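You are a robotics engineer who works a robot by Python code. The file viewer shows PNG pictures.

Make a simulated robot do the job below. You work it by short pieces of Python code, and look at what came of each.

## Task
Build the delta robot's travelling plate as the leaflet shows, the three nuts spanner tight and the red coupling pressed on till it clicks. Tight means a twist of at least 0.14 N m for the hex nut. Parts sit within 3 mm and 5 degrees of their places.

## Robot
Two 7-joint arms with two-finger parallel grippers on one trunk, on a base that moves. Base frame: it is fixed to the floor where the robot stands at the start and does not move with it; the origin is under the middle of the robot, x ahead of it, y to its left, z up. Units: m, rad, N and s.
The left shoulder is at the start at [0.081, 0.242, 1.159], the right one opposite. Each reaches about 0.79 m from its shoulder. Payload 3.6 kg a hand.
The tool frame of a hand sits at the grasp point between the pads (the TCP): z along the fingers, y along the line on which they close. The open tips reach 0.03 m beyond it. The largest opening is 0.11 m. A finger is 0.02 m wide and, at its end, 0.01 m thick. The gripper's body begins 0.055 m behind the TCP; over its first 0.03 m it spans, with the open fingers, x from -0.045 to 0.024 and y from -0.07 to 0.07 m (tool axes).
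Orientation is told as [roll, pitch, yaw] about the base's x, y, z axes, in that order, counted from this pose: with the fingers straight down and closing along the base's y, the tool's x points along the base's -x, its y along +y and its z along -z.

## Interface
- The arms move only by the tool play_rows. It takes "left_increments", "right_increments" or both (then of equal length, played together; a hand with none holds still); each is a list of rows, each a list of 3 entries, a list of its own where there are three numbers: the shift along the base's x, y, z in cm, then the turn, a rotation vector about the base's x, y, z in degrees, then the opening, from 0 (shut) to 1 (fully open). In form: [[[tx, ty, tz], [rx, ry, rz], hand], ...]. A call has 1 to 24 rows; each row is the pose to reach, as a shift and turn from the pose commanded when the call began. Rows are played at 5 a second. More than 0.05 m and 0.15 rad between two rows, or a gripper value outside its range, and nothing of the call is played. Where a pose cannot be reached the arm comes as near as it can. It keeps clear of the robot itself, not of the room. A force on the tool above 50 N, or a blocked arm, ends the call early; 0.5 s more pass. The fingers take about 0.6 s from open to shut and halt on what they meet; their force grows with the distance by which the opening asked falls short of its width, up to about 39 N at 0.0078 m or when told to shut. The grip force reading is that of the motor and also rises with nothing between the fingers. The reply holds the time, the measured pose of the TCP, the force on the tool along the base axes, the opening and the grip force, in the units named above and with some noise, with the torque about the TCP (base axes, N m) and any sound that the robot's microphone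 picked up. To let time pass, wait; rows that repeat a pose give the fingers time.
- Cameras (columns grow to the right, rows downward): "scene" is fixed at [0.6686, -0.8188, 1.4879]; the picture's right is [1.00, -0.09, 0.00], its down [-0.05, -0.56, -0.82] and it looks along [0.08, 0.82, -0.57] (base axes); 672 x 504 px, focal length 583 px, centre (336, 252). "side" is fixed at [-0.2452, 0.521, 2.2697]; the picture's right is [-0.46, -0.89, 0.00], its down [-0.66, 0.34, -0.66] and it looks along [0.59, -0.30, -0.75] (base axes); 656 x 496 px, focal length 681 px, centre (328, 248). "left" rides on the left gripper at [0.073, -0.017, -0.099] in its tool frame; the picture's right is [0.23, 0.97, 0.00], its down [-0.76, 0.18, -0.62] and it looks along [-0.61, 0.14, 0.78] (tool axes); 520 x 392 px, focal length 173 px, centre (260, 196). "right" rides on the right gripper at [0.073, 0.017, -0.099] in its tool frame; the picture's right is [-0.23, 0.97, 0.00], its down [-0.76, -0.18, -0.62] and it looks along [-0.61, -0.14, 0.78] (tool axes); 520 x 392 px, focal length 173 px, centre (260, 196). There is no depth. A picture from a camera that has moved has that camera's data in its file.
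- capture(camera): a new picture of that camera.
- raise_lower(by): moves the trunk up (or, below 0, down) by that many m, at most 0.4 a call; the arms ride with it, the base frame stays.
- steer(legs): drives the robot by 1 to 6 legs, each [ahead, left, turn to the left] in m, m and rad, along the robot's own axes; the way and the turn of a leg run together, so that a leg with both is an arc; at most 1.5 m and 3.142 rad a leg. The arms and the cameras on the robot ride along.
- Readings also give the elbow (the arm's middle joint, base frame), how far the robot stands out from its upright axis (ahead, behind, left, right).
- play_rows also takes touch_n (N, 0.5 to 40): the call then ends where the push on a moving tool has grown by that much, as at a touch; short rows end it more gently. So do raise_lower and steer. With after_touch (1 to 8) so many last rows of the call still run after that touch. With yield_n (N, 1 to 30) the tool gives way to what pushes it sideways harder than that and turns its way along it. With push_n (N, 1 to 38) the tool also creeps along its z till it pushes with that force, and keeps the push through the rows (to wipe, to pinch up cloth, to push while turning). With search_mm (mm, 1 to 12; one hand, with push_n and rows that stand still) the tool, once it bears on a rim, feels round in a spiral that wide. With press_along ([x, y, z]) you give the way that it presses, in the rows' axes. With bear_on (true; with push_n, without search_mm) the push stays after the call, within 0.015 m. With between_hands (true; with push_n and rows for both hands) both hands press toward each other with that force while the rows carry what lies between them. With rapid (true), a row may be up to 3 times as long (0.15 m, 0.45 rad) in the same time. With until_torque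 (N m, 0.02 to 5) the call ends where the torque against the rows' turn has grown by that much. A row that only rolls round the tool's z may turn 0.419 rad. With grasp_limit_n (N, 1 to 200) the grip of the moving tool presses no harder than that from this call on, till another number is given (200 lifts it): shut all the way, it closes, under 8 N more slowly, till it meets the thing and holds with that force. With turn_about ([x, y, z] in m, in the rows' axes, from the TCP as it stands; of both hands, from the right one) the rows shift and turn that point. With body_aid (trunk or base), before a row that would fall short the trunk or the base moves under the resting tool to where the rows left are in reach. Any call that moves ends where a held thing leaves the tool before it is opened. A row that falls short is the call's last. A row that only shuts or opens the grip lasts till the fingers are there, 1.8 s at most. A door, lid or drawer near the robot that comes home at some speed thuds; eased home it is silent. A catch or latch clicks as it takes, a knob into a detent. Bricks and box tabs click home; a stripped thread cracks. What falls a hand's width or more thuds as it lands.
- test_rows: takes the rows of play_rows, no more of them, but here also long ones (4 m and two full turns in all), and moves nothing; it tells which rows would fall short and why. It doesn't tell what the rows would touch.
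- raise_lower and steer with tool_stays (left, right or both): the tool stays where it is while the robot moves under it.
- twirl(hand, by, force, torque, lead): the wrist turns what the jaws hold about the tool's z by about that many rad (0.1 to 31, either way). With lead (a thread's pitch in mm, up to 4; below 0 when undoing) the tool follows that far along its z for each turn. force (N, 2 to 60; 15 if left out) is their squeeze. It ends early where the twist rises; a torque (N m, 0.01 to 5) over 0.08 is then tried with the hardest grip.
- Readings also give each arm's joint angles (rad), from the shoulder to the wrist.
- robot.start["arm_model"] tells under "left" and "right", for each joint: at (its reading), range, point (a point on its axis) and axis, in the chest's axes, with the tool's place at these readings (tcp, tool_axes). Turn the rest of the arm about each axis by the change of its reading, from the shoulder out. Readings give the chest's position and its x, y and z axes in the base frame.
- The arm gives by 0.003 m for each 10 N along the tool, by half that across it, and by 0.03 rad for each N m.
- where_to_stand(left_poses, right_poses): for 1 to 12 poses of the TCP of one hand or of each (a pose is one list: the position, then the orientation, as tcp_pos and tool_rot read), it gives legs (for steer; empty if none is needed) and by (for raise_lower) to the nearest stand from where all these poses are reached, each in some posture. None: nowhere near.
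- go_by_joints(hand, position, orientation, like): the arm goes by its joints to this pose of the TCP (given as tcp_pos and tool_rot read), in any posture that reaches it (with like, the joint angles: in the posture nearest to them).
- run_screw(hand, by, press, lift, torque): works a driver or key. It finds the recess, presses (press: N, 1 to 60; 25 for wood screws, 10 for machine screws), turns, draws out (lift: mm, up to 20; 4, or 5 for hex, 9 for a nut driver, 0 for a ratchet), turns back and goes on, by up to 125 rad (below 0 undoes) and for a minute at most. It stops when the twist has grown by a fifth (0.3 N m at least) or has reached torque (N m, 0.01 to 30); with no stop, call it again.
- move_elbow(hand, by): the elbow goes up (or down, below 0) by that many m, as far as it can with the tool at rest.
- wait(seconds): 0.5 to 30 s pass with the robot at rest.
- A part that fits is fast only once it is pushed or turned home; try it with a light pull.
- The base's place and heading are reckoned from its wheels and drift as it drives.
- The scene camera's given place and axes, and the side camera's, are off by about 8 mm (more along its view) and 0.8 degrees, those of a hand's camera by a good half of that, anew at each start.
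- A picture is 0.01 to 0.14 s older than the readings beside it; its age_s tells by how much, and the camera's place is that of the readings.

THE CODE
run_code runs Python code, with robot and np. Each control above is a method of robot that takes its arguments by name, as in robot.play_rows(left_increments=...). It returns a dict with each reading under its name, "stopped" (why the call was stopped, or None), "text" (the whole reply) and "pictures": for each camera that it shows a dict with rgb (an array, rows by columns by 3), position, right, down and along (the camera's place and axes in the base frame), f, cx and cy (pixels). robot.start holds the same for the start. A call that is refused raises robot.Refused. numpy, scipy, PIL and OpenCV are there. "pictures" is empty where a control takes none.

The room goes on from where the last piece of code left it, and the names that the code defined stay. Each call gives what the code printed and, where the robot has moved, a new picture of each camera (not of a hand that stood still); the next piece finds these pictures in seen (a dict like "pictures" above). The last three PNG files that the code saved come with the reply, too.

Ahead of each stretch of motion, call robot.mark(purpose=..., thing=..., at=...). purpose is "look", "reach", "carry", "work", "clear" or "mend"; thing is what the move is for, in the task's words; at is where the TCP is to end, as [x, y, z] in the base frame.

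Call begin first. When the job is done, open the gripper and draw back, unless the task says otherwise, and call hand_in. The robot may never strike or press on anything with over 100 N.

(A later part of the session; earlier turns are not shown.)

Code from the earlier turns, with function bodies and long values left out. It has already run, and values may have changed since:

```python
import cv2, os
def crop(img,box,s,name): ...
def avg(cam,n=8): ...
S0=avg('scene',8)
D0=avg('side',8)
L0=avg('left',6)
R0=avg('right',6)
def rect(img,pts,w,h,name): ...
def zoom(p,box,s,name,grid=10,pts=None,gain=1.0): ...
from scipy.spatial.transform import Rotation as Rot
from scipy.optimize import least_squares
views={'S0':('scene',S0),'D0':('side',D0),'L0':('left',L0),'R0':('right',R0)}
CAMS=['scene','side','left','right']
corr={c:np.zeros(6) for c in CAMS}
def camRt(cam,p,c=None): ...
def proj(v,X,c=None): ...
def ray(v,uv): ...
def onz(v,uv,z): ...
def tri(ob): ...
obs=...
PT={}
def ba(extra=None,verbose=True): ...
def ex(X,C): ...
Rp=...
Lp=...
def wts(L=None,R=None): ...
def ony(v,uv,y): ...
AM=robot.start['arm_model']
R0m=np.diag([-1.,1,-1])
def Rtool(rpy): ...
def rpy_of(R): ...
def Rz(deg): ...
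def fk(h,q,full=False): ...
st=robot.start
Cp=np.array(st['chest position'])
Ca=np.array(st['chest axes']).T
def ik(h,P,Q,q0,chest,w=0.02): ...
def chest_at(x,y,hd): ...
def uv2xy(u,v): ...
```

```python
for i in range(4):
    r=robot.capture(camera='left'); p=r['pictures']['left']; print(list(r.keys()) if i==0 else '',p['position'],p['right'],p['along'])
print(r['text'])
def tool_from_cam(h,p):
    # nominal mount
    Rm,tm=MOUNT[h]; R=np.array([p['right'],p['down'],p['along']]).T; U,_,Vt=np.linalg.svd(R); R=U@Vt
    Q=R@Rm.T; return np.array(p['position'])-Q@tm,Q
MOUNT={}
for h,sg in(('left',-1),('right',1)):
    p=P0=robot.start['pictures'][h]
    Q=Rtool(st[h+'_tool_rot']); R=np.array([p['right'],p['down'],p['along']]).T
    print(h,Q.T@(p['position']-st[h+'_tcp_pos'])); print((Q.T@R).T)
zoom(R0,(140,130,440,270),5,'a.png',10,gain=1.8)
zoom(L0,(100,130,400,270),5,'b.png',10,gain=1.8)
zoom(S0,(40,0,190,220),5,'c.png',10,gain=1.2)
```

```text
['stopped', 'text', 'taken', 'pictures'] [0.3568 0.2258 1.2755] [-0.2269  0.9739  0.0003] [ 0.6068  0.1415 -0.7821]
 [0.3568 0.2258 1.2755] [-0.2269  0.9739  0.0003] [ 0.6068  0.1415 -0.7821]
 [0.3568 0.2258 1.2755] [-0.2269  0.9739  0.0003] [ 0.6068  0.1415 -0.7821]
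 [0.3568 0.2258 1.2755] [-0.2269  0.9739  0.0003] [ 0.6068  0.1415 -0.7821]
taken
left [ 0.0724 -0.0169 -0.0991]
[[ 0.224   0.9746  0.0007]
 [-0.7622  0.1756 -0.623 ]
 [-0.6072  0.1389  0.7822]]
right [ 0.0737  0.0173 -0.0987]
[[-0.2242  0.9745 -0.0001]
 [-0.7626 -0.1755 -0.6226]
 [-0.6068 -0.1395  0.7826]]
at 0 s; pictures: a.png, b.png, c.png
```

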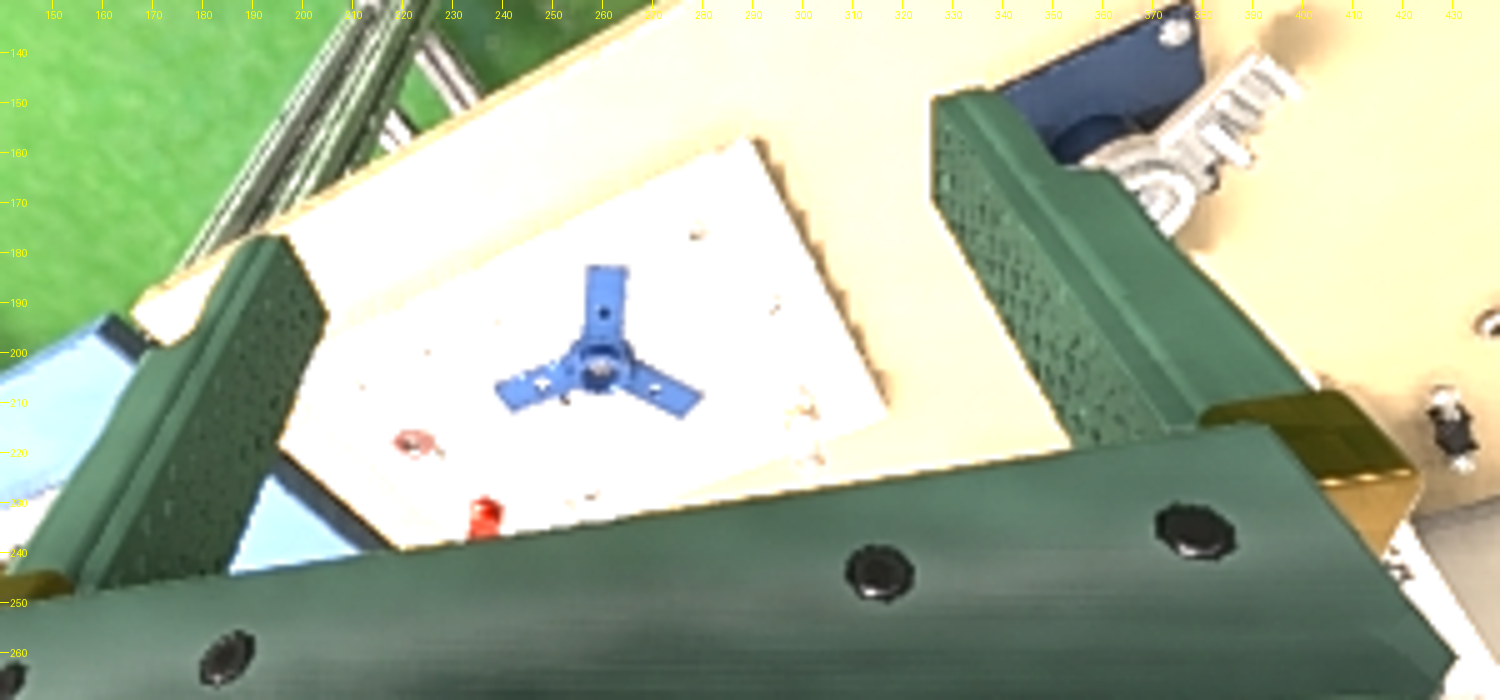

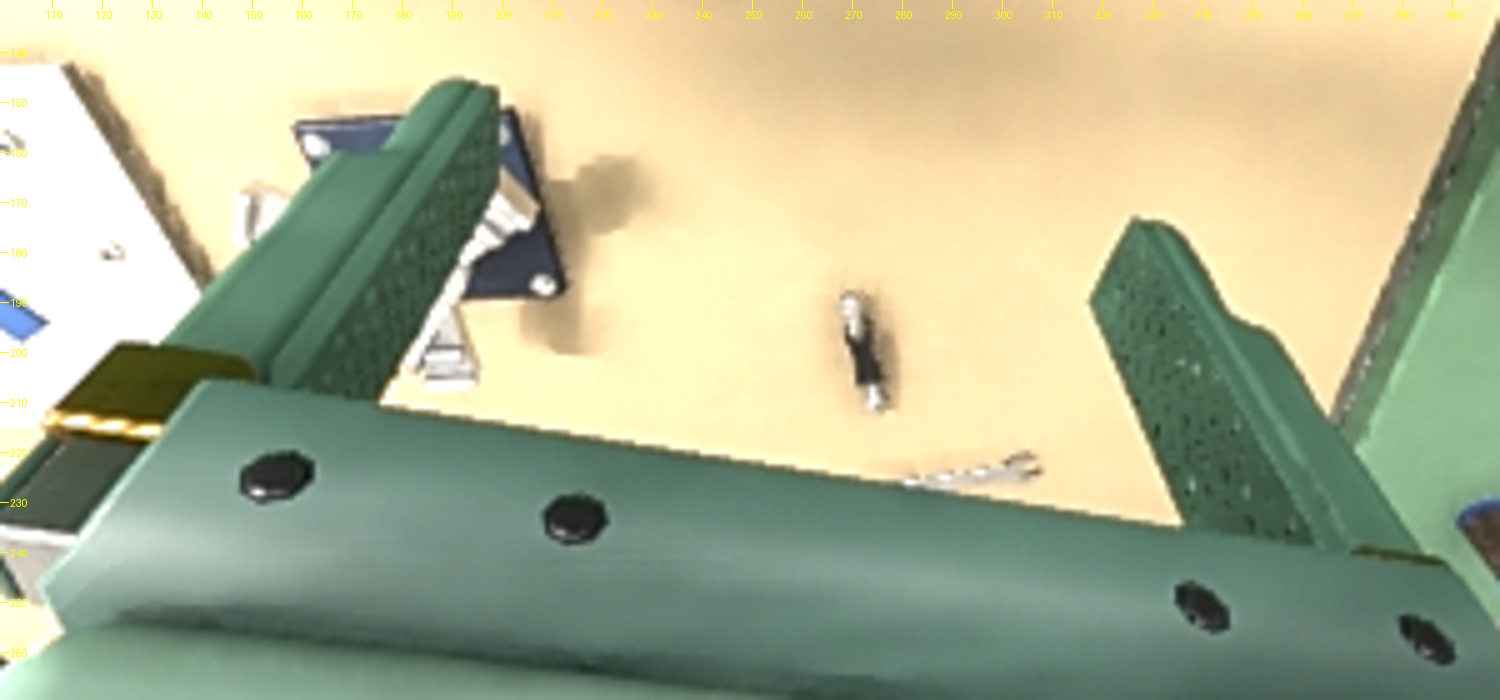

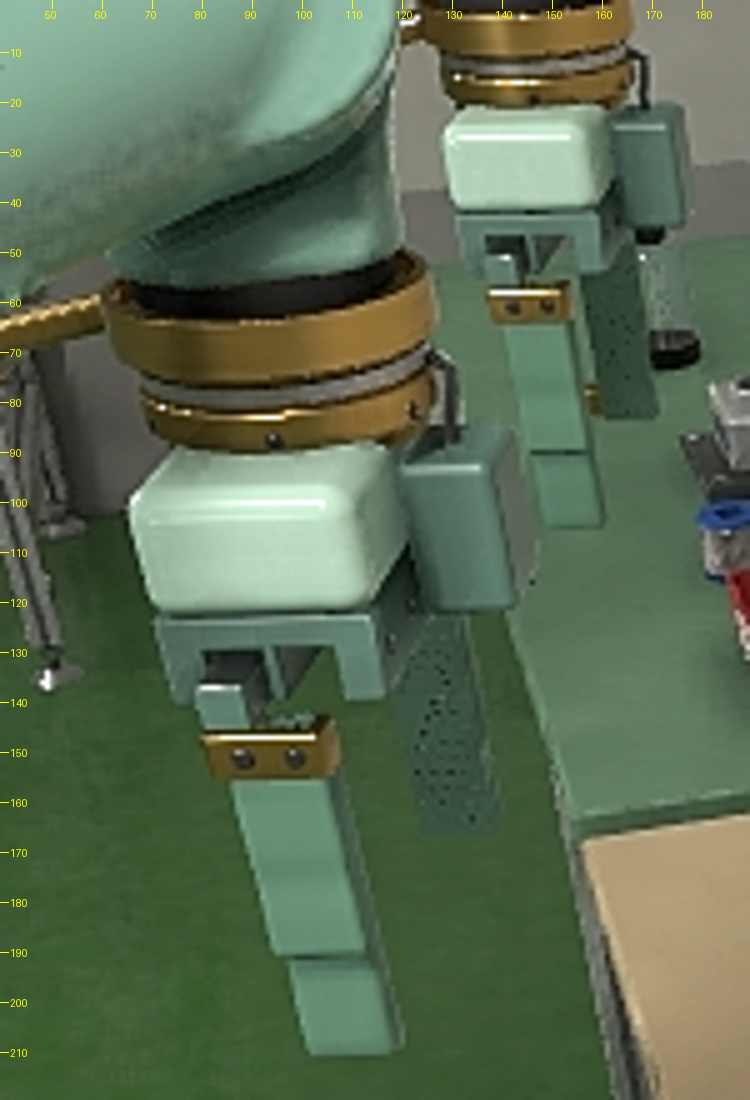

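```python
def mk(sg):
    al=np.array([-0.607,-0.1392*sg,0.7824]); al/=np.linalg.norm(al)
    rt=np.cross(np.array([0,0,-1.]),al); rt/=np.linalg.norm(rt); 
    if rt[1]<0: rt=-rt
    return np.array([rt,np.cross(al,rt),al]).T,np.array([0.073,0.017*sg,-0.099])
MOUNT={'left':mk(-1),'right':mk(1)}
print(MOUNT['right'][0].T)
def toolview(h):
    R,t=MOUNT[h]; return (h,dict(position=t,right=R[:,0],down=R[:,1],along=R[:,2],f=173.,cx=260.,cy=196.))
tips={'right':[((.01,-.055,.03),(196.5,176.7)),((-.01,-.055,.03),(204.8,192.3)),((.01,.055,.03),(325.8,149)),((-.01,.055,.03),(325.8,169.5))],
      'left':[((.01,-.055,.03),(198.7,147)),((-.01,-.055,.03),(198.8,167)),((.01,.055,.03),(326.5,173.3)),((-.01,.055,.03),(317.5,189.5))]}
for h in tips:
    for X,uv in tips[h]: print(h,X,uv,proj(toolview(h),X,np.zeros(6)),proj(toolview(h),X))
def ex2(X,C):
    r=ex(X,C)
    for h in tips:
        for P,uv in tips[h]: r+=list((proj(toolview(h),P,C[h])-uv)/0.7)
    return r
s=ba(ex2)
for h in tips:
    for X,uv in tips[h]: print(h,X,proj(toolview(h),X)-uv)
```

```text
[[-0.2235  0.9747  0.    ]
 [-0.7626 -0.1749 -0.6228]
 [-0.607  -0.1392  0.7824]]
right (0.01, -0.055, 0.03) (196.5, 176.7) [194.453  172.6566] [187.0482 172.5584]
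right (-0.01, -0.055, 0.03) (204.8, 192.3) [204.1413 190.7306] [197.4081 190.88  ]
right (0.01, 0.055, 0.03) (325.8, 149) [325.5567 145.1858] [319.7005 145.1471]
right (-0.01, 0.055, 0.03) (325.8, 169.5) [325.3611 167.4389] [319.9392 167.7834]
left (0.01, -0.055, 0.03) (198.7, 147) [193.4433 145.1858] [197.1362 146.303 ]
left (-0.01, -0.055, 0.03) (198.8, 167) [193.6389 167.4389] [197.0707 168.3315]
left (0.01, 0.055, 0.03) (326.5, 173.3) [324.547  172.6566] [327.0964 173.3395]
left (-0.01, 0.055, 0.03) (317.5, 189.5) [314.8587 190.7306] [317.3314 191.3232]
scene [ -4.977    0.7715 -13.9178] [ 0.5815 -0.5987 -0.2356]
side [ 0.0394  0.4374 -4.1507] [0.0826 0.217  0.089 ]
left [-1.6698  1.752  -3.179 ] [ 0.6139 -0.5185  0.146 ]
right [-0.0794 -2.6258 -1.1641] [-0.2041 -0.1624 -0.1515]
T1 [ 0.5977 -0.1062  0.856 ] {'S0': [-0.1, 0.1], 'D0': [-0.8, 0.0], 'R0': [0.3, 0.1], 'L0': [-0.9, 0.1]}
T2 [ 0.8249 -0.0372  0.856 ] {'S0': [-0.0, -0.1], 'D0': [0.1, -0.2], 'R0': [0.1, -0.1]}
T3 [ 0.9218 -0.3606  0.8563] {'S0': [0.1, 0.1], 'D0': [-0.0, 0.2], 'L0': [0.1, -0.1]}
nA [ 0.6457 -0.141   0.8606] {'S0': [0.0, 0.2], 'D0': [-0.0, -0.1], 'R0': [0.5, 0.1], 'L0': [0.0, -0.4]}
nB [ 0.7079 -0.1051  0.8604] {'S0': [-0.0, -0.0], 'D0': [0.1, -0.2], 'R0': [0.0, -0.1], 'L0': [0.1, 0.1]}
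nC [ 0.8549 -0.2549  0.8604] {'S0': [0.0, -0.1], 'D0': [-0.0, -0.1], 'R0': [0.0, -0.1], 'L0': [-0.2, -0.1]}
h1 [ 0.6878 -0.2073  0.8646] {'S0': [0.0, 0.0], 'D0': [0.1, -0.1], 'R0': [0.0, -0.3], 'L0': [0.0, 0.1]}
h2 [ 0.7594 -0.1886  0.8645] {'S0': [-0.1, -0.0], 'D0': [-0.1, -0.0], 'R0': [-0.1, 0.4], 'L0': [-0.0, -0.2]}
h3 [ 0.7389 -0.2598  0.8645] {'S0': [0.0, -0.0], 'D0': [-0.0, 0.1], 'R0': [-0.1, 0.0], 'L0': [-0.0, -0.0]}
bhub [ 0.7287 -0.2181  0.8751] {'S0': [0.1, -0.0], 'D0': [0.1, 0.1]}
shaft [ 0.7921 -0.0989  0.9246] {'S0': [0.1, -0.0], 'D0': [0.3, 0.3], 'R0': [0.2, 0.2]}
coup [ 0.8548 -0.3364  0.8866] {'S0': [-0.0, 0.0], 'D0': [0.1, 0.2], 'L0': [0.0, 0.3]}
bear [ 0.7686 -0.3628  0.8669] {'S0': [-0.2, 0.1], 'R0': [-0.1, 0.4], 'L0': [0.1, 0.4]}
pR1 [ 0.9871 -0.2464  0.8541] {'S0': [0.0, -0.3], 'D0': [0.5, -0.2]}
pR2 [ 1.0145 -0.3271  0.8543] {'S0': [-0.0, 0.0], 'D0': [-0.1, -0.2], 'L0': [-0.0, -0.1]}
J0 [0.6139 0.015  0.856 ] {'S0': [0.0, 0.1], 'D0': [-0.0, -0.2], 'L0': [0.2, -0.3]}
J1 [0.5855 0.1087 0.8558] {'S0': [-0.1, -0.1], 'D0': [0.1, -0.1], 'R0': [0.0, 0.1]}
J3 [0.7074 0.0432 0.856 ] {'S0': [0.1, -0.0], 'D0': [0.1, 0.2]}
pM1 [0.6529 0.3202 0.8545] {'S0': [0.5, -0.1], 'R0': [-0.1, -0.4], 'L0': [0.0, -0.3]}
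pM2 [0.728  0.3562 0.8542] {'S0': [-0.4, -0.2], 'R0': [-0.2, 0.2], 'L0': [-0.4, 0.5], 'D0': [-0.2, 0.3]}
pF1 [0.8921 0.3318 0.8544] {'S0': [0.1, 0.1], 'D0': [-0.0, -0.0], 'R0': [0.0, -0.2]}
pF2 [0.9691 0.3686 0.8545] {'D0': [-0.2, 0.0], 'R0': [-0.2, -0.2]}
ring [0.8355 0.345  0.8519] {'S0': [-0.1, 0.2], 'D0': [0.0, 0.1], 'R0': [0.1, 0.5]}
right (0.01, -0.055, 0.03) [-0.8676 -1.6184]
right (-0.01, -0.055, 0.03) [0.3653 0.5017]
right (0.01, 0.055, 0.03) [ 0.038  -0.5541]
right (-0.01, 0.055, 0.03) [-0.2051  0.7652]
left (0.01, -0.055, 0.03) [ 0.2098 -0.5307]
left (-0.01, -0.055, 0.03) [-0.0215  1.1577]
left (0.01, 0.055, 0.03) [ 0.2252 -0.519 ]
left (-0.01, 0.055, 0.03) [-0.2547  1.1742]
at 0 s; pictures: none, as the robot has not moved
```

```python
from scipy.spatial.transform import Slerp
LOG=[]; last={'r':st}; GRIP={'left':1.0,'right':1.0}
def pose(h):
    p=robot.capture(camera=h)['pictures'][h]; return tool_from_cam(h,p)
def show(r,hs=('left','right')):
    last['r']=r; LOG.append(r)
    print('t',r.get('time_s'),'stopped',r['stopped'])
    for h in hs:
        if h+'_tcp_pos' in r:
            print(' ',h,r[h+'_tcp_pos'],np.round(np.degrees(r[h+'_tool_rot']),1),'F',r[h+'_contact_force'],'T',r[h+'_ft_torque'],'gap',r[h+'_finger_gap'],r[h+'_finger_force'],'q',np.round(r[h+'_joint angles'],2))
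    known=('left_','right_','time_s','trunk travel','robot x','stands out','chest ')
    for l in r['text'].split('\n'):
        if not l.startswith(known): print('  |',l)
def Qy(yaw): return Rz(yaw)@R0m
def yaw_of(Q): return np.degrees(rpy_of(Q)[2])
def dense(h,wps,rnd=0.03):
    P0,Q0=pose(h)
    Ps=[P0]; Qs=[Q0]; Gs=[GRIP[h]]
    for P,Q,g in wps:
        Ps.append(np.array(P,float)); Qs.append(Qs[-1] if Q is None else (Qy(Q) if np.isscalar(Q) else Q)); Gs.append(Gs[-1] if g is None else g)
    Ps=np.array(Ps); Rs=Rot.from_matrix(Qs)
    ang=np.array([(Rs[i+1]*Rs[i].inv()).magnitude() for i in range(len(wps))])
    seg=np.maximum(np.maximum(np.linalg.norm(np.diff(Ps,axis=0),axis=1),ang*0.3),1e-4)
    s=np.concatenate([[0],np.cumsum(seg)]); sl=Slerp(s,Rs)
    def at(x):
        x=min(max(x,0),s[-1]); w=min(rnd,x,s[-1]-x); xs=x+np.linspace(-w,w,9)
        P=np.array([np.interp(xs,s,Ps[:,k]).mean() for k in range(3)])
        return P,sl(x).as_matrix(),float(np.interp(x,s,Gs))
    return P0,Q0,at,s[-1]
def ease(n):
    v=np.minimum(1,np.minimum((np.arange(n)+1)/2.5,(n-np.arange(n))/3.5)); return np.cumsum(v)/v.sum()
def nrows(L,step):
    n=1
    while np.diff(np.concatenate([[0],ease(n)])).max()*L>step: n+=1
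    return n
def torow(P0,Q0,P,Q,g): return [list(map(float,(P-P0)*100)),list(map(float,np.degrees(Rot.from_matrix(Q@Q0.T).as_rotvec()))),float(min(1,max(0,g)))]
def plan(step=0.035,rnd=0.03,hold=0,**hands):
    D={h:dense(h,w,rnd) for h,w in hands.items()}
    n=max(nrows(d[3],step) for d in D.values()); out={}
    for h,(P0,Q0,at,L) in D.items():
        rows=[torow(P0,Q0,*at(f*L)) for f in ease(n)]; out[h+'_increments']=rows+[rows[-1]]*hold
    return out
def play(rows,**kw):
    r=robot.play_rows(**rows,**kw)
    for k,v in rows.items(): GRIP[k.split('_')[0]]=v[-1][2]
    show(r,[k.split('_')[0] for k in rows]); return r
def test(rows):
    t=robot.test_rows(**rows)['text']; print(len(list(rows.values())[0]),'rows:',t); return t
def snap(name,cam,n=4):
    p=avg(cam,n); p.pop('all'); views[name]=(cam,p); return p
robot.mark(purpose='reach',thing='far ball pin',at=[0.931,0.350,0.879])
th=np.radians(-5); d=Rz(2.5)@np.array([*uv2xy(0.255,-0.2),0])
r=robot.steer(legs=[[float(d[0]),float(d[1]),float(th)]]); show(r); print(r['text'])
```

```text
t 4.4 stopped None
  left [0.7539, 0.0838, 1.1758] [ 0.1  0.  -4.9] F [-0.7, 0.3, -0.6] T [0.01, -0.01, 0.04] gap 0.11 0.0 q [ 2.49  0.87 -1.84  1.86  2.86 -2.15  1.73]
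  right [0.7379, -0.3117, 1.1892] [ 0.   0.  -4.9] F [0.2, -0.2, -0.5] T [-0.03, -0.02, 0.06] gap 0.1101 0.0 q [ 2.4   0.6  -1.72  1.72 -1.74  2.13 -2.76]
time_s: 4.4
left_tcp_pos: [0.7539, 0.0838, 1.1758]
left_tool_rot: [0.001, 0.0, -0.085]
left_contact_force: [-0.7, 0.3, -0.6]
left_ft_torque: [0.01, -0.01, 0.04]
left_finger_gap: 0.11
left_finger_force: 0.0
left_joint angles: [2.491, 0.866, -1.843, 1.864, 2.861, -2.152, 1.726]
left_elbow: [0.596, 0.3192, 1.3079]
right_tcp_pos: [0.7379, -0.3117, 1.1892]
right_tool_rot: [0.0, 0.0, -0.086]
right_contact_force: [0.2, -0.2, -0.5]
right_ft_torque: [-0.03, -0.02, 0.06]
right_finger_gap: 0.1101
right_finger_force: 0.0
right_joint angles: [2.398, 0.604, -1.724, 1.716, -1.74, 2.129, -2.765]
right_elbow: [0.5686, -0.5409, 1.321]
trunk travel left (down, up): [-0.276, 0.487]
robot x, y, heading: [0.3047, -0.1197, -0.086]
stands out: [0.504, 0.322, 0.533, 0.463]
chest position: [0.3675, -0.1248, 1.1619]
chest axes: [[0.9816, -0.0848, -0.171], [0.086, 0.9963, -0.0002], [0.1704, -0.0145, 0.9853]]
at 4 s; pictures: scene, right, left, side
```

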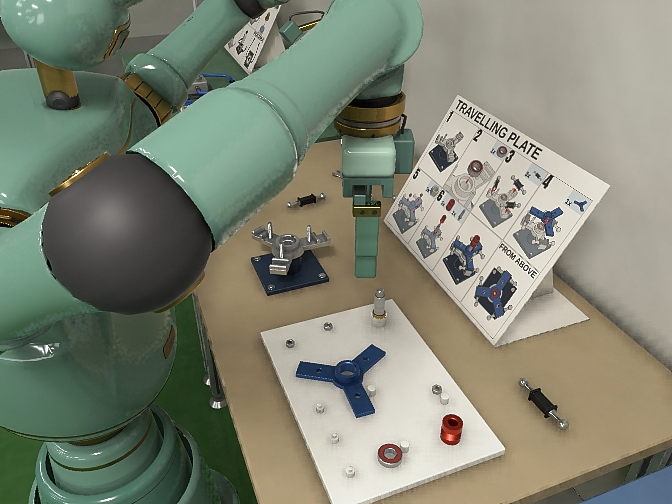

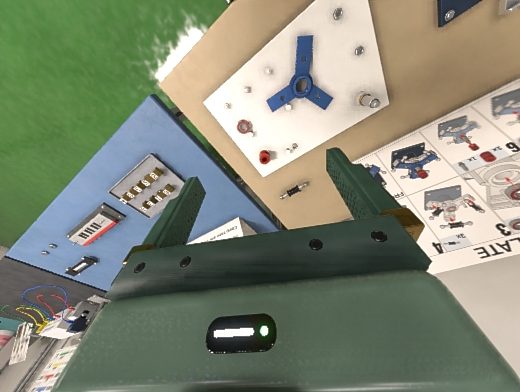

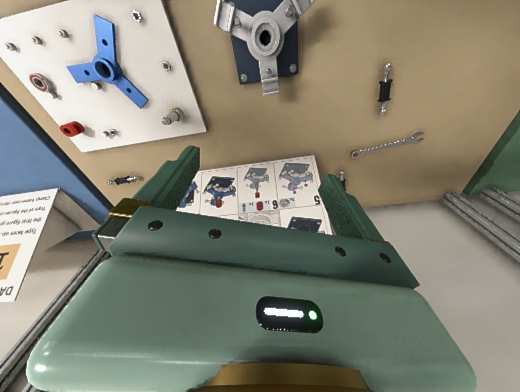

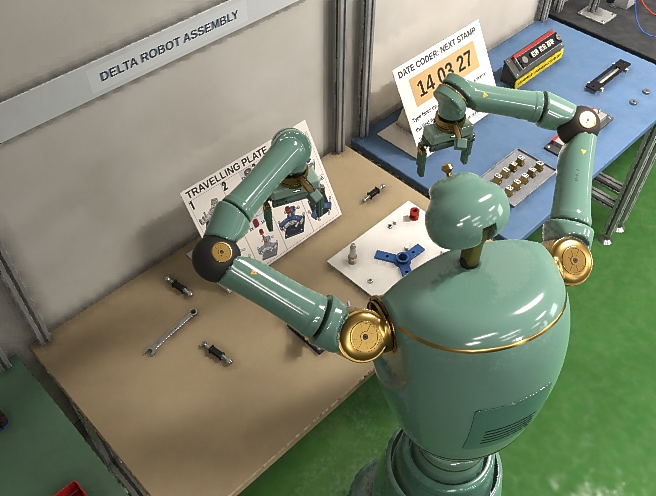

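```python
L1=snap('L1','left',6);R1=snap('R1','right',6)
zoom(L1,(190,0,440,200),6,'a.png',10,pts=[proj('L1',X) for X in PT.values()])
zoom(R1,(195,0,400,210),6,'b.png',10,pts=[proj('R1',X) for X in PT.values()])
zoom(R1,(350,60,520,280),6,'c.png',10)
```

```text
at 4 s; pictures: a.png, b.png, c.png
```

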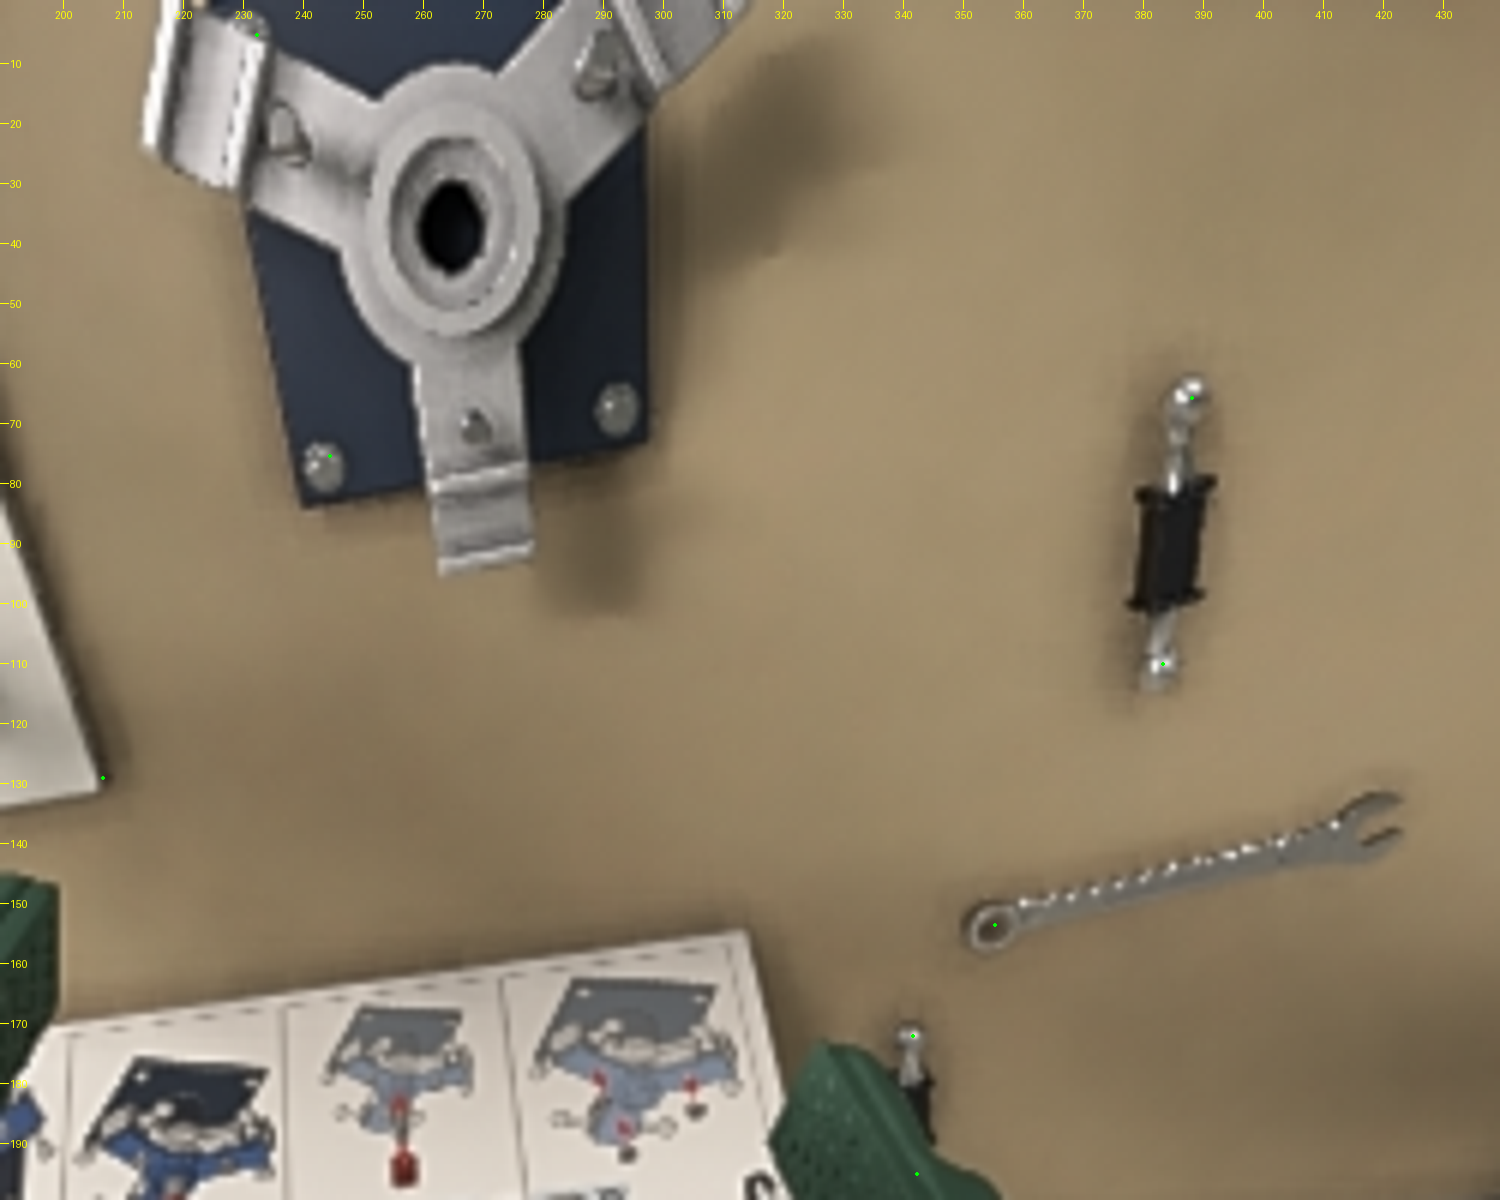

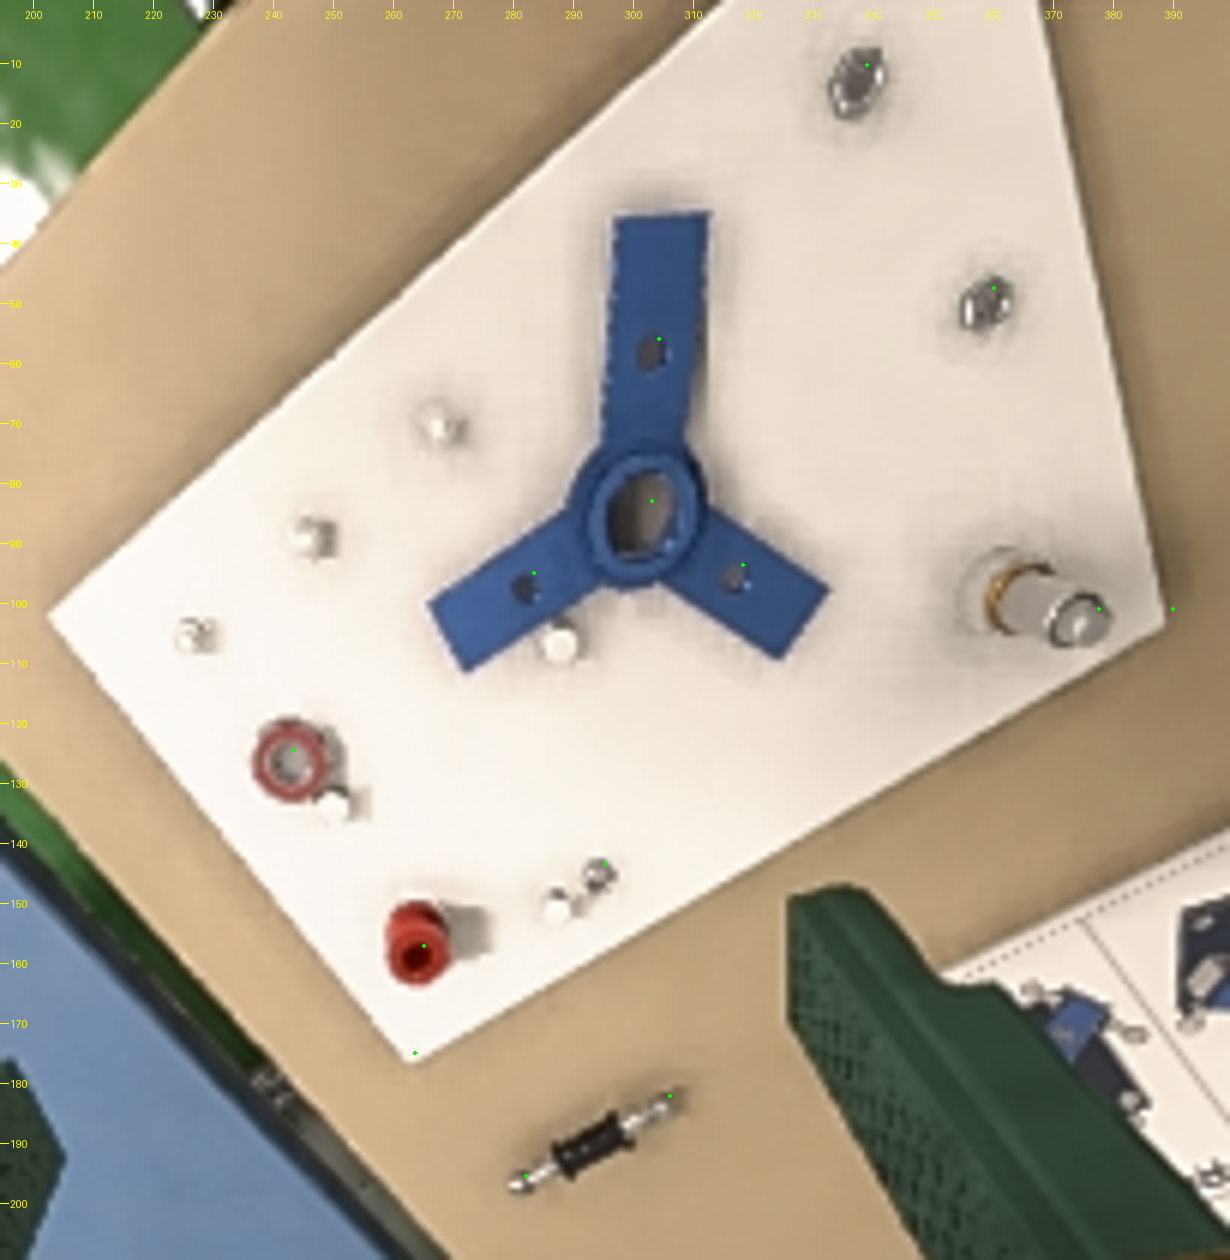

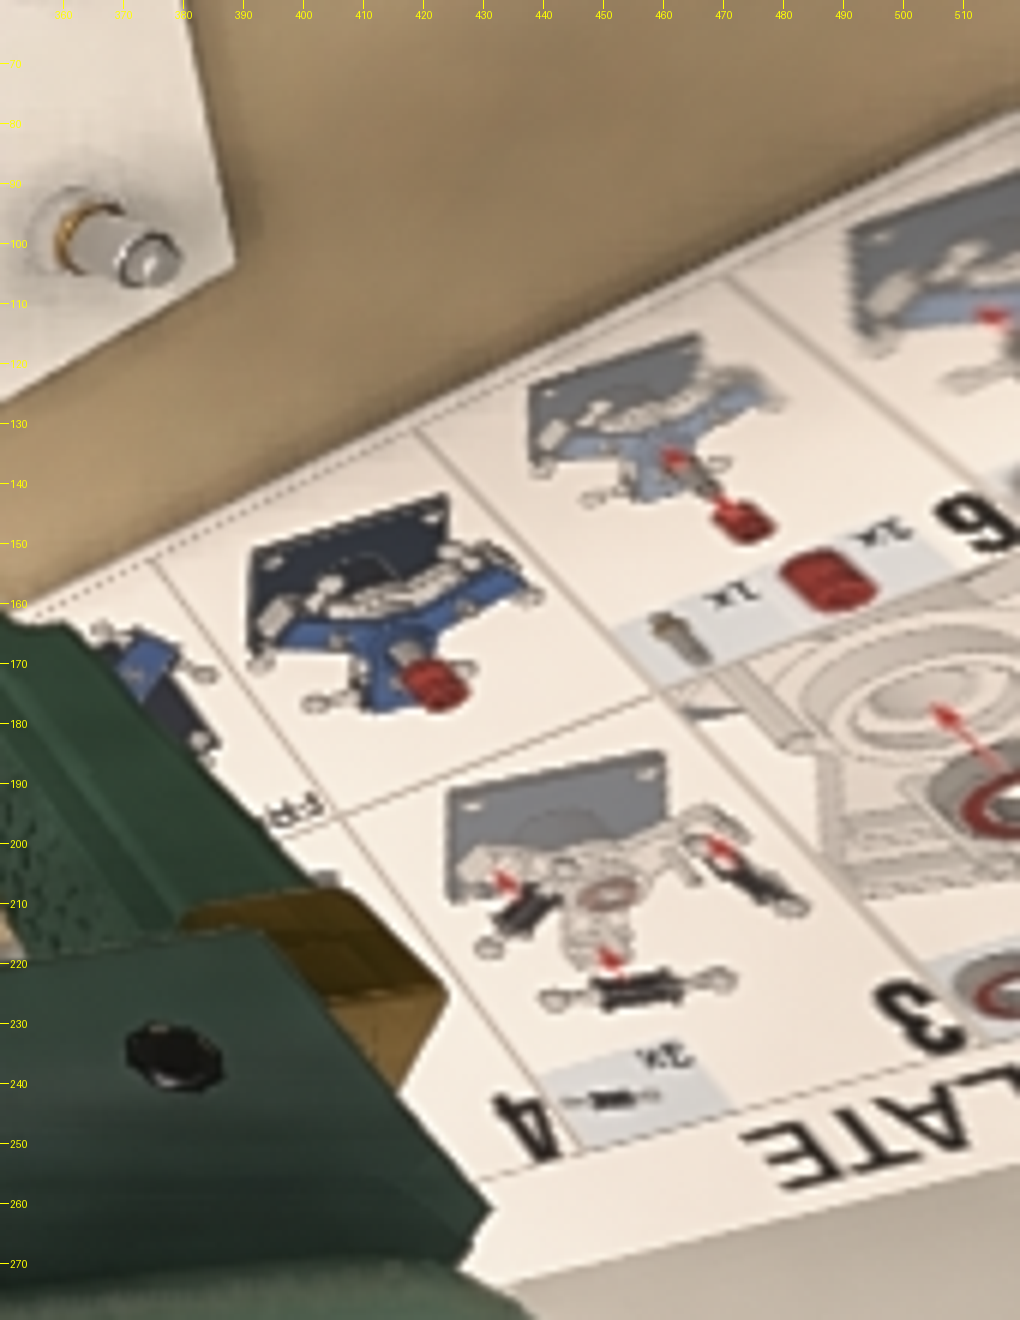

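```python
for v in ('S0','D0','L0','R0'): views[v][1]['stand']=0
for v in ('L1','R1'): views[v][1]['stand']=1
CUR=[1]; SO={0:np.zeros(3),1:np.zeros(3)}
def camRt(cam,p,c=None,so=None):
    c=corr[cam] if c is None else c
    if '_R' not in p:
        R=np.array([p['right'],p['down'],p['along']]).T; U,_,Vt=np.linalg.svd(R); p['_R']=U@Vt
    R=p['_R']; t=np.array(p['position'])+R@c[:3]; R=R@cv2.Rodrigues(np.array(c[3:6],float))[0]
    k=0 if cam in('scene','side') else p.get('stand')
    if k is not None and k!=CUR[0]:
        o=(SO if so is None else so)[k]; cs,sn=np.cos(o[2]),np.sin(o[2]); Z=np.array([[cs,-sn,0],[sn,cs,0],[0,0,1]]); O=np.array([.3,-.12,0])
        R=Z@R; t=Z@(t-O)+O+np.array([o[0],o[1],0])
    return R,t
def pj(p,R,t,X):
    q=(np.asarray(X)-t)@R
    return np.stack([p['f']*q[...,0]/q[...,2]+p['cx']-.5,p['f']*q[...,1]/q[...,2]+p['cy']-.5],-1)
def snap(name,cam,n=4):
    p=avg(cam,n); p.pop('all'); p['stand']=CUR[0]; views[name]=(cam,p); return p
def add(v,d):
    for n,uv in d.items(): obs.setdefault(n,{})[v]=uv
add('L1',{'T2':(206.3,131.5),'J3':(243.3,77.3),'J2':(292.3,67.5),'pM1':(387.7,65.5),'pM2':(382.7,110.7),'ring':(354.7,154.2),'pF1':(341.2,172.2)})
add('L0',{'J2':(208.2,186.2)})
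add('R1',{'nA':(337.5,13.3),'nB':(358.8,50.2),'nC':(294.3,145.3),'h1':(303.2,58.3),'h2':(317.2,95.8),'h3':(282.2,97.5),'bhub':(301.5,85.3),'bear':(242.8,126.5),'coup':(263.8,159.2),'T2':(388.8,103.7),'T3':(263,176.5),'shaft':(375.3,103.2),'pR1':(306.2,183.3),'pR2':(281.2,196.7),'pegB':(249.8,133.8),'pegC':(287.3,150.7),'pegP':(287.8,107)})
add('S0',{'pegB':(404.2,443.8),'pegC':(444.3,395.8),'pegP':(371.2,387.3)})
GROUPS=[['T1','T2','T3'],['nA','nB','nC'],['h1','h2','h3'],['J0','J1','J2','J3'],['pR1','pR2','pM1','pM2','pF1','pF2'],['pegB','pegC','pegP']]
tips={'right':[((.0092,-.055,.03),(196.5,176.7)),((-.0092,-.055,.03),(204.8,192.3)),((.0092,.055,.03),(325.8,149)),((-.0092,.055,.03),(325.8,169.5))],
      'left':[((.0092,-.055,.03),(198.7,147)),((-.0092,-.055,.03),(198.8,167)),((.0092,.055,.03),(326.5,173.3)),((-.0092,.055,.03),(317.5,189.5))]}
TV={h:toolview(h) for h in tips}
EXTRA=[]
def ba(show_=None):
    names=[n for n in obs if len(obs[n])>=2]; ks=[k for k in SO if k!=CUR[0]]
    x0=np.concatenate([corr[c] for c in CAMS]+[SO[k] for k in ks]+[PT[n] if n in PT else tri(obs[n]) for n in names]); n0=24+3*len(ks)
    byv={}
    for i,n in enumerate(names):
        for v,uv in obs[n].items(): byv.setdefault(v,[]).append((i,*uv))
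    byv={v:(np.array(a)[:,0].astype(int),np.array(a)[:,1:]) for v,a in byv.items()}
    def f(x):
        C={c:x[6*i:6*i+6] for i,c in enumerate(CAMS)}; so={k:x[24+3*i:27+3*i] for i,k in enumerate(ks)}; XX=x[n0:].reshape(-1,3); X=dict(zip(names,XX)); r=[]
        for c in CAMS:
            s=(np.array([.005,.005,.012]),0.008) if c in('scene','side') else (0.003,0.005)
            r+=[C[c][:3]/s[0],C[c][3:]/s[1]]
        for k in ks: r.append(so[k]/[.005,.005,.01])
        for v,(ii,uv) in byv.items():
            cam,p=views[v]; R,t=camRt(cam,p,C[cam],so); r.append(((pj(p,R,t,XX[ii])-uv)/0.4).ravel())
        for g in GROUPS:
            z=np.array([X[n][2] for n in g if n in X]); r.append((z-z.mean())/0.0005)
        for h in tips:
            R,t=camRt(h,TV[h][1],C[h]); r.append(((pj(TV[h][1],R,t,[a for a,b in tips[h]])-[b for a,b in tips[h]])/0.7).ravel())
        for e in EXTRA: r.append(np.atleast_1d(e(X,C)))
        return np.concatenate(r)
    s=least_squares(f,x0,loss='soft_l1',x_scale=0.001,max_nfev=60)
    for i,c in enumerate(CAMS): corr[c]=s.x[6*i:6*i+6]
    for i,k in enumerate(ks): SO[k]=s.x[24+3*i:27+3*i]
    PT.update(zip(names,s.x[n0:].reshape(-1,3)))
    cov=np.linalg.inv(s.jac.T@s.jac); sd=np.sqrt(np.diag(cov))
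    for i,c in enumerate(CAMS): print(c,corr[c][:3]*1000,np.degrees(corr[c][3:]),'sd',np.round(sd[6*i:6*i+3]*1000,1))
    print({k:(np.round(o[:2]*1000,1).tolist(),round(np.degrees(o[2]),2)) for k,o in SO.items()})
    for i,n in enumerate(names):
        if show_ is None or n in show_: print(n,PT[n],np.round(sd[n0+3*i:n0+3*i+3]*1000,1),{v:np.round(proj(v,PT[n])-uv,1).tolist() for v,uv in obs[n].items()})
    for h in tips: print(h,np.round([proj(TV[h],X)-uv for X,uv in tips[h]],1).tolist())
ba()
zoom(L1,(0,0,220,200),6,'a.png',10,pts=[proj('L1',X) for X in PT.values()])
```

```text
scene [ -2.3638   1.4053 -22.6319] [ 0.5656 -0.5088 -0.2451] sd [3.3 2.4 4.2]
side [ -0.2869   0.7907 -15.5273] [0.1723 0.17   0.1854] sd [4.2 4.2 5.6]
left [-1.8351  0.9563 -2.7732] [ 0.2534 -0.4801  0.2272] sd [0.5 0.7 0.8]
right [-0.0427 -3.2612 -1.3442] [-0.4525 -0.2099 -0.0685] sd [0.5 0.6 0.7]
{0: ([0.8, -2.6], np.float64(0.15)), 1: ([0.0, 0.0], np.float64(0.0))}
T1 [ 0.6012 -0.1086  0.8539] [1.  1.1 2. ] {'S0': [-0.1, 0.0], 'D0': [-0.8, 0.1], 'R0': [0.2, 0.1], 'L0': [-0.9, 0.0]}
T2 [ 0.8315 -0.0385  0.8539] [1.6 0.9 2. ] {'S0': [0.5, -0.1], 'D0': [-0.2, -0.4], 'R0': [0.1, 0.1], 'L1': [-0.1, -0.9], 'R1': [-0.0, -0.4]}
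T3 [ 0.929  -0.365   0.8542] [1.9 1.3 2.1] {'S0': [0.1, 0.1], 'D0': [-0.0, 0.2], 'L0': [0.1, -0.1], 'R1': [-0.0, -0.1]}
nA [ 0.6498 -0.1436  0.8586] [1.  0.9 2. ] {'S0': [0.1, 0.1], 'D0': [-0.1, -0.1], 'R0': [0.4, 0.1], 'L0': [0.0, -0.4], 'R1': [-0.2, -0.1]}
nB [ 0.7127 -0.1074  0.8584] [1.1 0.8 2. ] {'S0': [0.0, -0.1], 'D0': [0.1, -0.2], 'R0': [-0.1, -0.1], 'L0': [0.2, 0.1], 'R1': [-0.2, -0.2]}
nC [ 0.8612 -0.2585  0.8584] [1.5 1.  2. ] {'S0': [0.1, -0.0], 'D0': [0.0, -0.1], 'R0': [-0.1, -0.2], 'L0': [-0.2, -0.1], 'R1': [0.2, -0.0]}
h1 [ 0.6922 -0.2102  0.8624] [1.  0.8 2. ] {'S0': [-0.1, -0.1], 'D0': [-0.0, 0.1], 'R0': [-0.0, -0.4], 'L0': [0.1, 0.1], 'R1': [-0.2, 0.2]}
h2 [ 0.7647 -0.1915  0.8624] [1.2 0.8 2. ] {'S0': [-0.1, -0.1], 'D0': [-0.2, 0.0], 'R0': [-0.2, 0.4], 'L0': [0.1, -0.2], 'R1': [-0.1, 0.0]}
h3 [ 0.7442 -0.2635  0.8624] [1.1 0.9 2. ] {'S0': [0.1, -0.0], 'D0': [-0.1, 0.1], 'R0': [-0.2, 0.0], 'L0': [-0.1, 0.1], 'R1': [0.1, -0.2]}
bhub [ 0.7335 -0.2217  0.8732] [1.1 0.9 2.1] {'S0': [-0.0, -0.0], 'D0': [0.2, 0.1], 'R1': [0.1, 0.1]}
shaft [ 0.7972 -0.1014  0.9232] [1.3 1.  2. ] {'S0': [-0.0, 0.2], 'D0': [0.4, 0.3], 'R0': [-0.0, 0.2], 'R1': [0.5, 0.2]}
coup [ 0.8612 -0.3408  0.8849] [1.5 1.1 2. ] {'S0': [0.0, 0.1], 'D0': [0.1, 0.1], 'L0': [-0.1, 0.4], 'R1': [0.4, -0.2]}
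bear [ 0.7743 -0.3671  0.8643] [1.3 1.2 2.1] {'S0': [-0.2, 0.1], 'R0': [-0.1, 0.3], 'L0': [0.2, 0.4], 'R1': [-0.0, 0.0]}
pR1 [ 0.9949 -0.2488  0.8523] [2.2 1.4 2.3] {'S0': [-0.1, -0.7], 'D0': [0.2, -0.1], 'R1': [-0.5, 0.2]}
pR2 [ 1.0224 -0.3313  0.8527] [2.3 1.3 2.2] {'S0': [-0.0, 0.1], 'D0': [0.0, -0.2], 'L0': [-0.0, -0.1], 'R1': [0.3, -0.0]}
J0 [0.6174 0.0133 0.854 ] [1.1 1.2 2. ] {'S0': [0.1, 0.1], 'D0': [0.0, -0.2], 'L0': [0.3, -0.3]}
J1 [0.5886 0.1079 0.8537] [1.2 1.5 2. ] {'S0': [-0.1, -0.1], 'D0': [0.1, -0.1], 'R0': [0.0, 0.1]}
J3 [0.7124 0.0419 0.8539] [1.3 1.  2. ] {'S0': [0.4, 0.0], 'D0': [0.0, 0.0], 'L1': [0.1, -0.3]}
pM1 [0.6554 0.3202 0.853 ] [1.5 2.  2.2] {'S0': [0.1, -0.0], 'R0': [-0.0, -0.6], 'L0': [0.2, -0.6], 'L1': [-0.2, 0.2]}
pM2 [0.7321 0.3574 0.8526] [1.6 2.2 2.2] {'S0': [-0.4, -0.2], 'R0': [-0.1, 0.2], 'L0': [-0.1, 0.4], 'D0': [-0.0, 0.2], 'L1': [-0.1, 0.0]}
pF1 [0.8975 0.3334 0.8527] [2.2 2.2 2.3] {'S0': [-0.1, 0.1], 'D0': [0.0, 0.0], 'R0': [0.0, -0.3], 'L1': [-0.0, 0.4]}
pF2 [0.9755 0.3707 0.8528] [2.8 2.5 2.3] {'D0': [-0.2, 0.1], 'R0': [-0.3, -0.2]}
ring [0.8407 0.3466 0.8501] [2.  2.3 2.5] {'S0': [-0.1, 0.2], 'D0': [0.0, 0.1], 'R0': [0.1, 0.5], 'L1': [0.0, 0.0]}
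J2 [0.6836 0.136  0.8538] [1.3 1.2 2. ] {'L1': [-0.0, -0.1], 'L0': [0.0, 0.1]}
pegB [ 0.7954 -0.3567  0.8667] [1.3 1.2 2.2] {'R1': [0.1, 0.1], 'S0': [-0.1, 0.0]}
pegC [ 0.8669 -0.28    0.8666] [1.6 1.1 2.2] {'R1': [-0.1, 0.3], 'S0': [-0.1, -0.1]}
pegP [ 0.7655 -0.2561  0.8668] [1.2 1.  2.2] {'R1': [0.2, -0.0], 'S0': [0.0, 0.2]}
right [[-0.3, -0.8], [0.2, -0.1], [0.1, 0.4], [-0.2, -0.1]]
left [[-0.1, 0.2], [-0.2, 0.2], [0.1, -0.1], [0.3, 0.2]]
at 4 s; pictures: a.png
```

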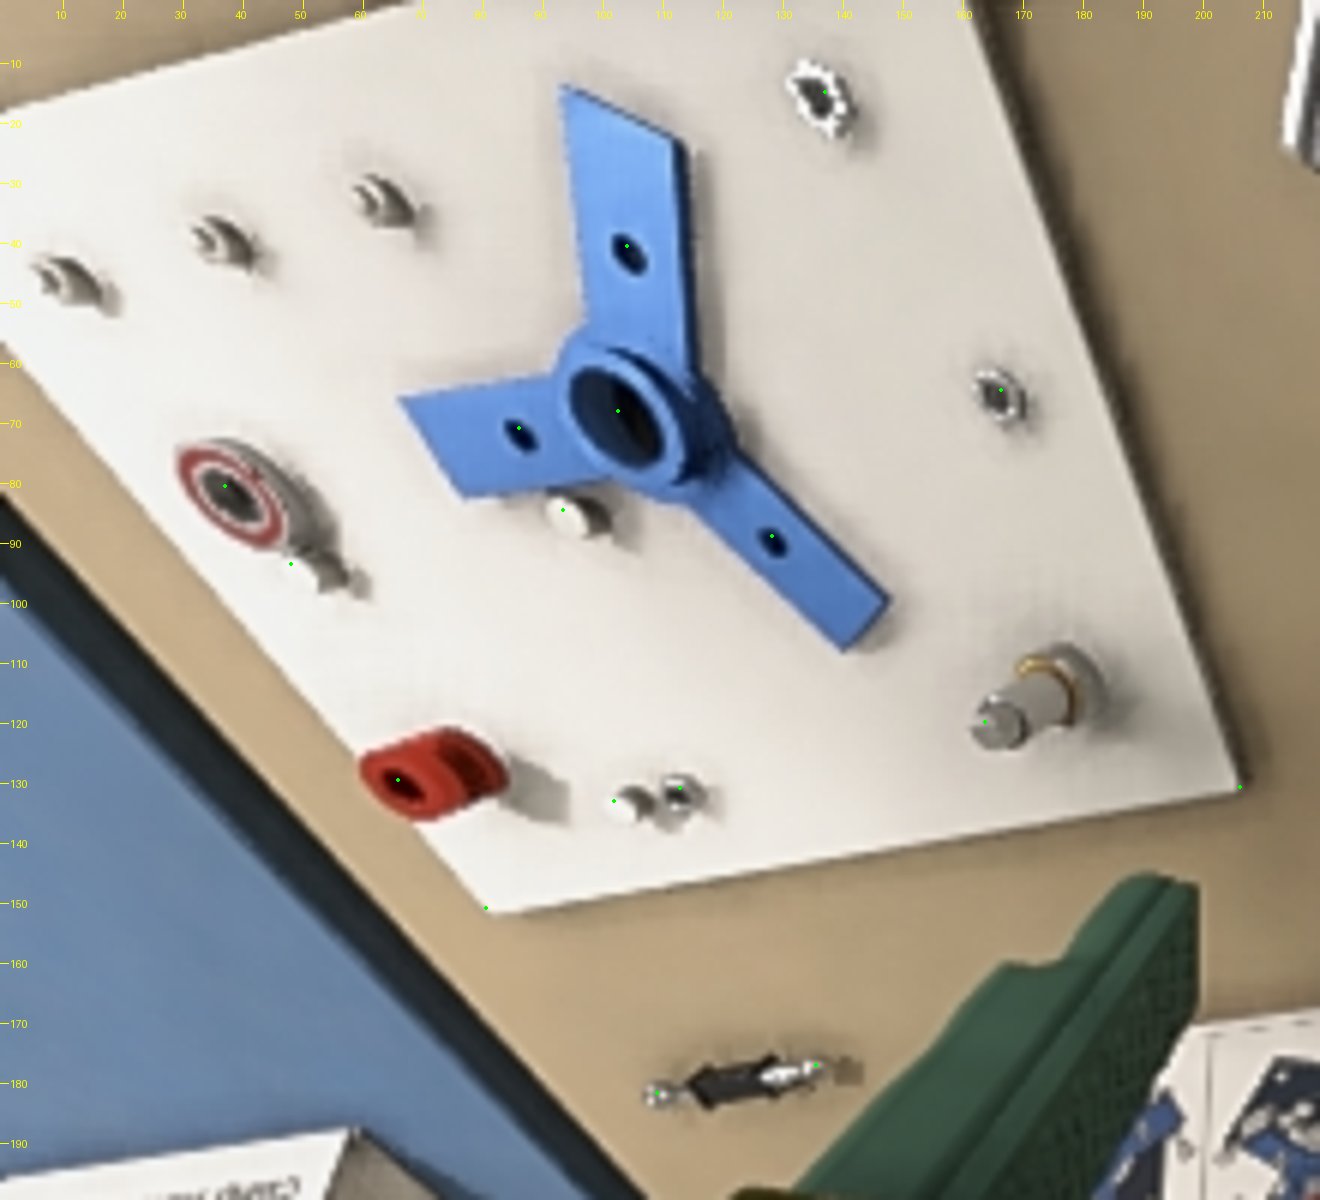

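```python
add('L1',{'nA':(136.2,15.8),'nB':(166,65.7),'nC':(113.2,131.7),'h1':(104.3,41.8),'h2':(128.3,89.8),'h3':(86.2,72),'bhub':(102.3,69),'bear':(37.8,82.3),'coup':(66.3,130.3),'T3':(81.5,151.8),'pR2':(109.2,182),'pegP':(94.2,85.7)})
ba(['T2','bear','pF1','pF2','J3','pegB','nA'])
pF=(PT['pF1']+PT['pF2'])/2; B=PT['bear']
rows=plan(left=[((0.80,0.345,1.07),-55,1),((pF[0],pF[1],0.94),-64.4,1)],right=[((B[0],B[1],0.945),-8,0.45)],rnd=0.06)
test(rows)
rows2=plan(left=[((0.80,0.345,1.07),-55,1),((pF[0],pF[1],0.94),-64.4,1),((pF[0],pF[1],0.876),-64.4,1)],rnd=0.06); test(rows2)
```

```text
scene [ -5.0508   1.3912 -21.9935] [ 0.5745 -0.4112 -0.1142] sd [3.4 2.3 3.8]
side [ -1.1566   0.3468 -13.8098] [0.1631 0.2495 0.3091] sd [4.3 4.1 5.2]
left [-1.4305  1.0417 -3.0381] [ 0.2916 -0.621   0.3285] sd [0.5 0.6 0.7]
right [ 0.0778 -3.2467 -1.0642] [-0.4504 -0.2512  0.0218] sd [0.5 0.6 0.7]
{0: ([2.5, -3.4], np.float64(0.33)), 1: ([0.0, 0.0], np.float64(0.0))}
T2 [ 0.8317 -0.0389  0.8548] [1.5 0.9 1.8] {'S0': [0.6, -0.1], 'D0': [-0.2, -0.4], 'R0': [-0.0, -0.0], 'L1': [-0.2, -0.4], 'R1': [0.1, -0.5]}
nA [ 0.6502 -0.1441  0.8599] [0.9 0.8 1.8] {'S0': [0.1, 0.1], 'D0': [-0.0, -0.2], 'R0': [0.2, -0.0], 'L0': [-0.1, -0.2], 'R1': [-0.3, -0.1], 'L1': [0.4, 0.0]}
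bear [ 0.7748 -0.3668  0.8653] [1.3 1.1 1.9] {'S0': [-0.1, 0.0], 'R0': [-0.3, 0.2], 'L0': [0.4, 0.6], 'R1': [0.1, 0.3], 'L1': [-0.0, -0.5]}
J3 [0.7122 0.0416 0.855 ] [1.  1.  1.8] {'S0': [0.2, -0.0], 'D0': [-0.0, 0.2], 'L1': [-0.0, -0.1]}
pF1 [0.8974 0.3323 0.8538] [2.  2.1 1.9] {'S0': [-0.0, 0.0], 'D0': [0.1, 0.1], 'R0': [-0.1, -0.3], 'L1': [0.0, 0.4]}
pF2 [0.9754 0.3697 0.8539] [2.7 2.4 2. ] {'D0': [-0.2, 0.1], 'R0': [-0.3, -0.2]}
pegB [ 0.7956 -0.3563  0.8673] [1.4 1.2 1.9] {'R1': [0.2, 0.3], 'S0': [-0.1, 0.1]}
right [[-0.5, -0.7], [0.1, -0.1], [0.1, 0.1], [-0.1, -0.3]]
left [[-0.1, 0.4], [-0.2, 0.4], [-0.1, -0.2], [0.2, 0.1]]
16 rows: every row is in reach
18 rows: every row is in reach
at 4 s; pictures: scene, side
```

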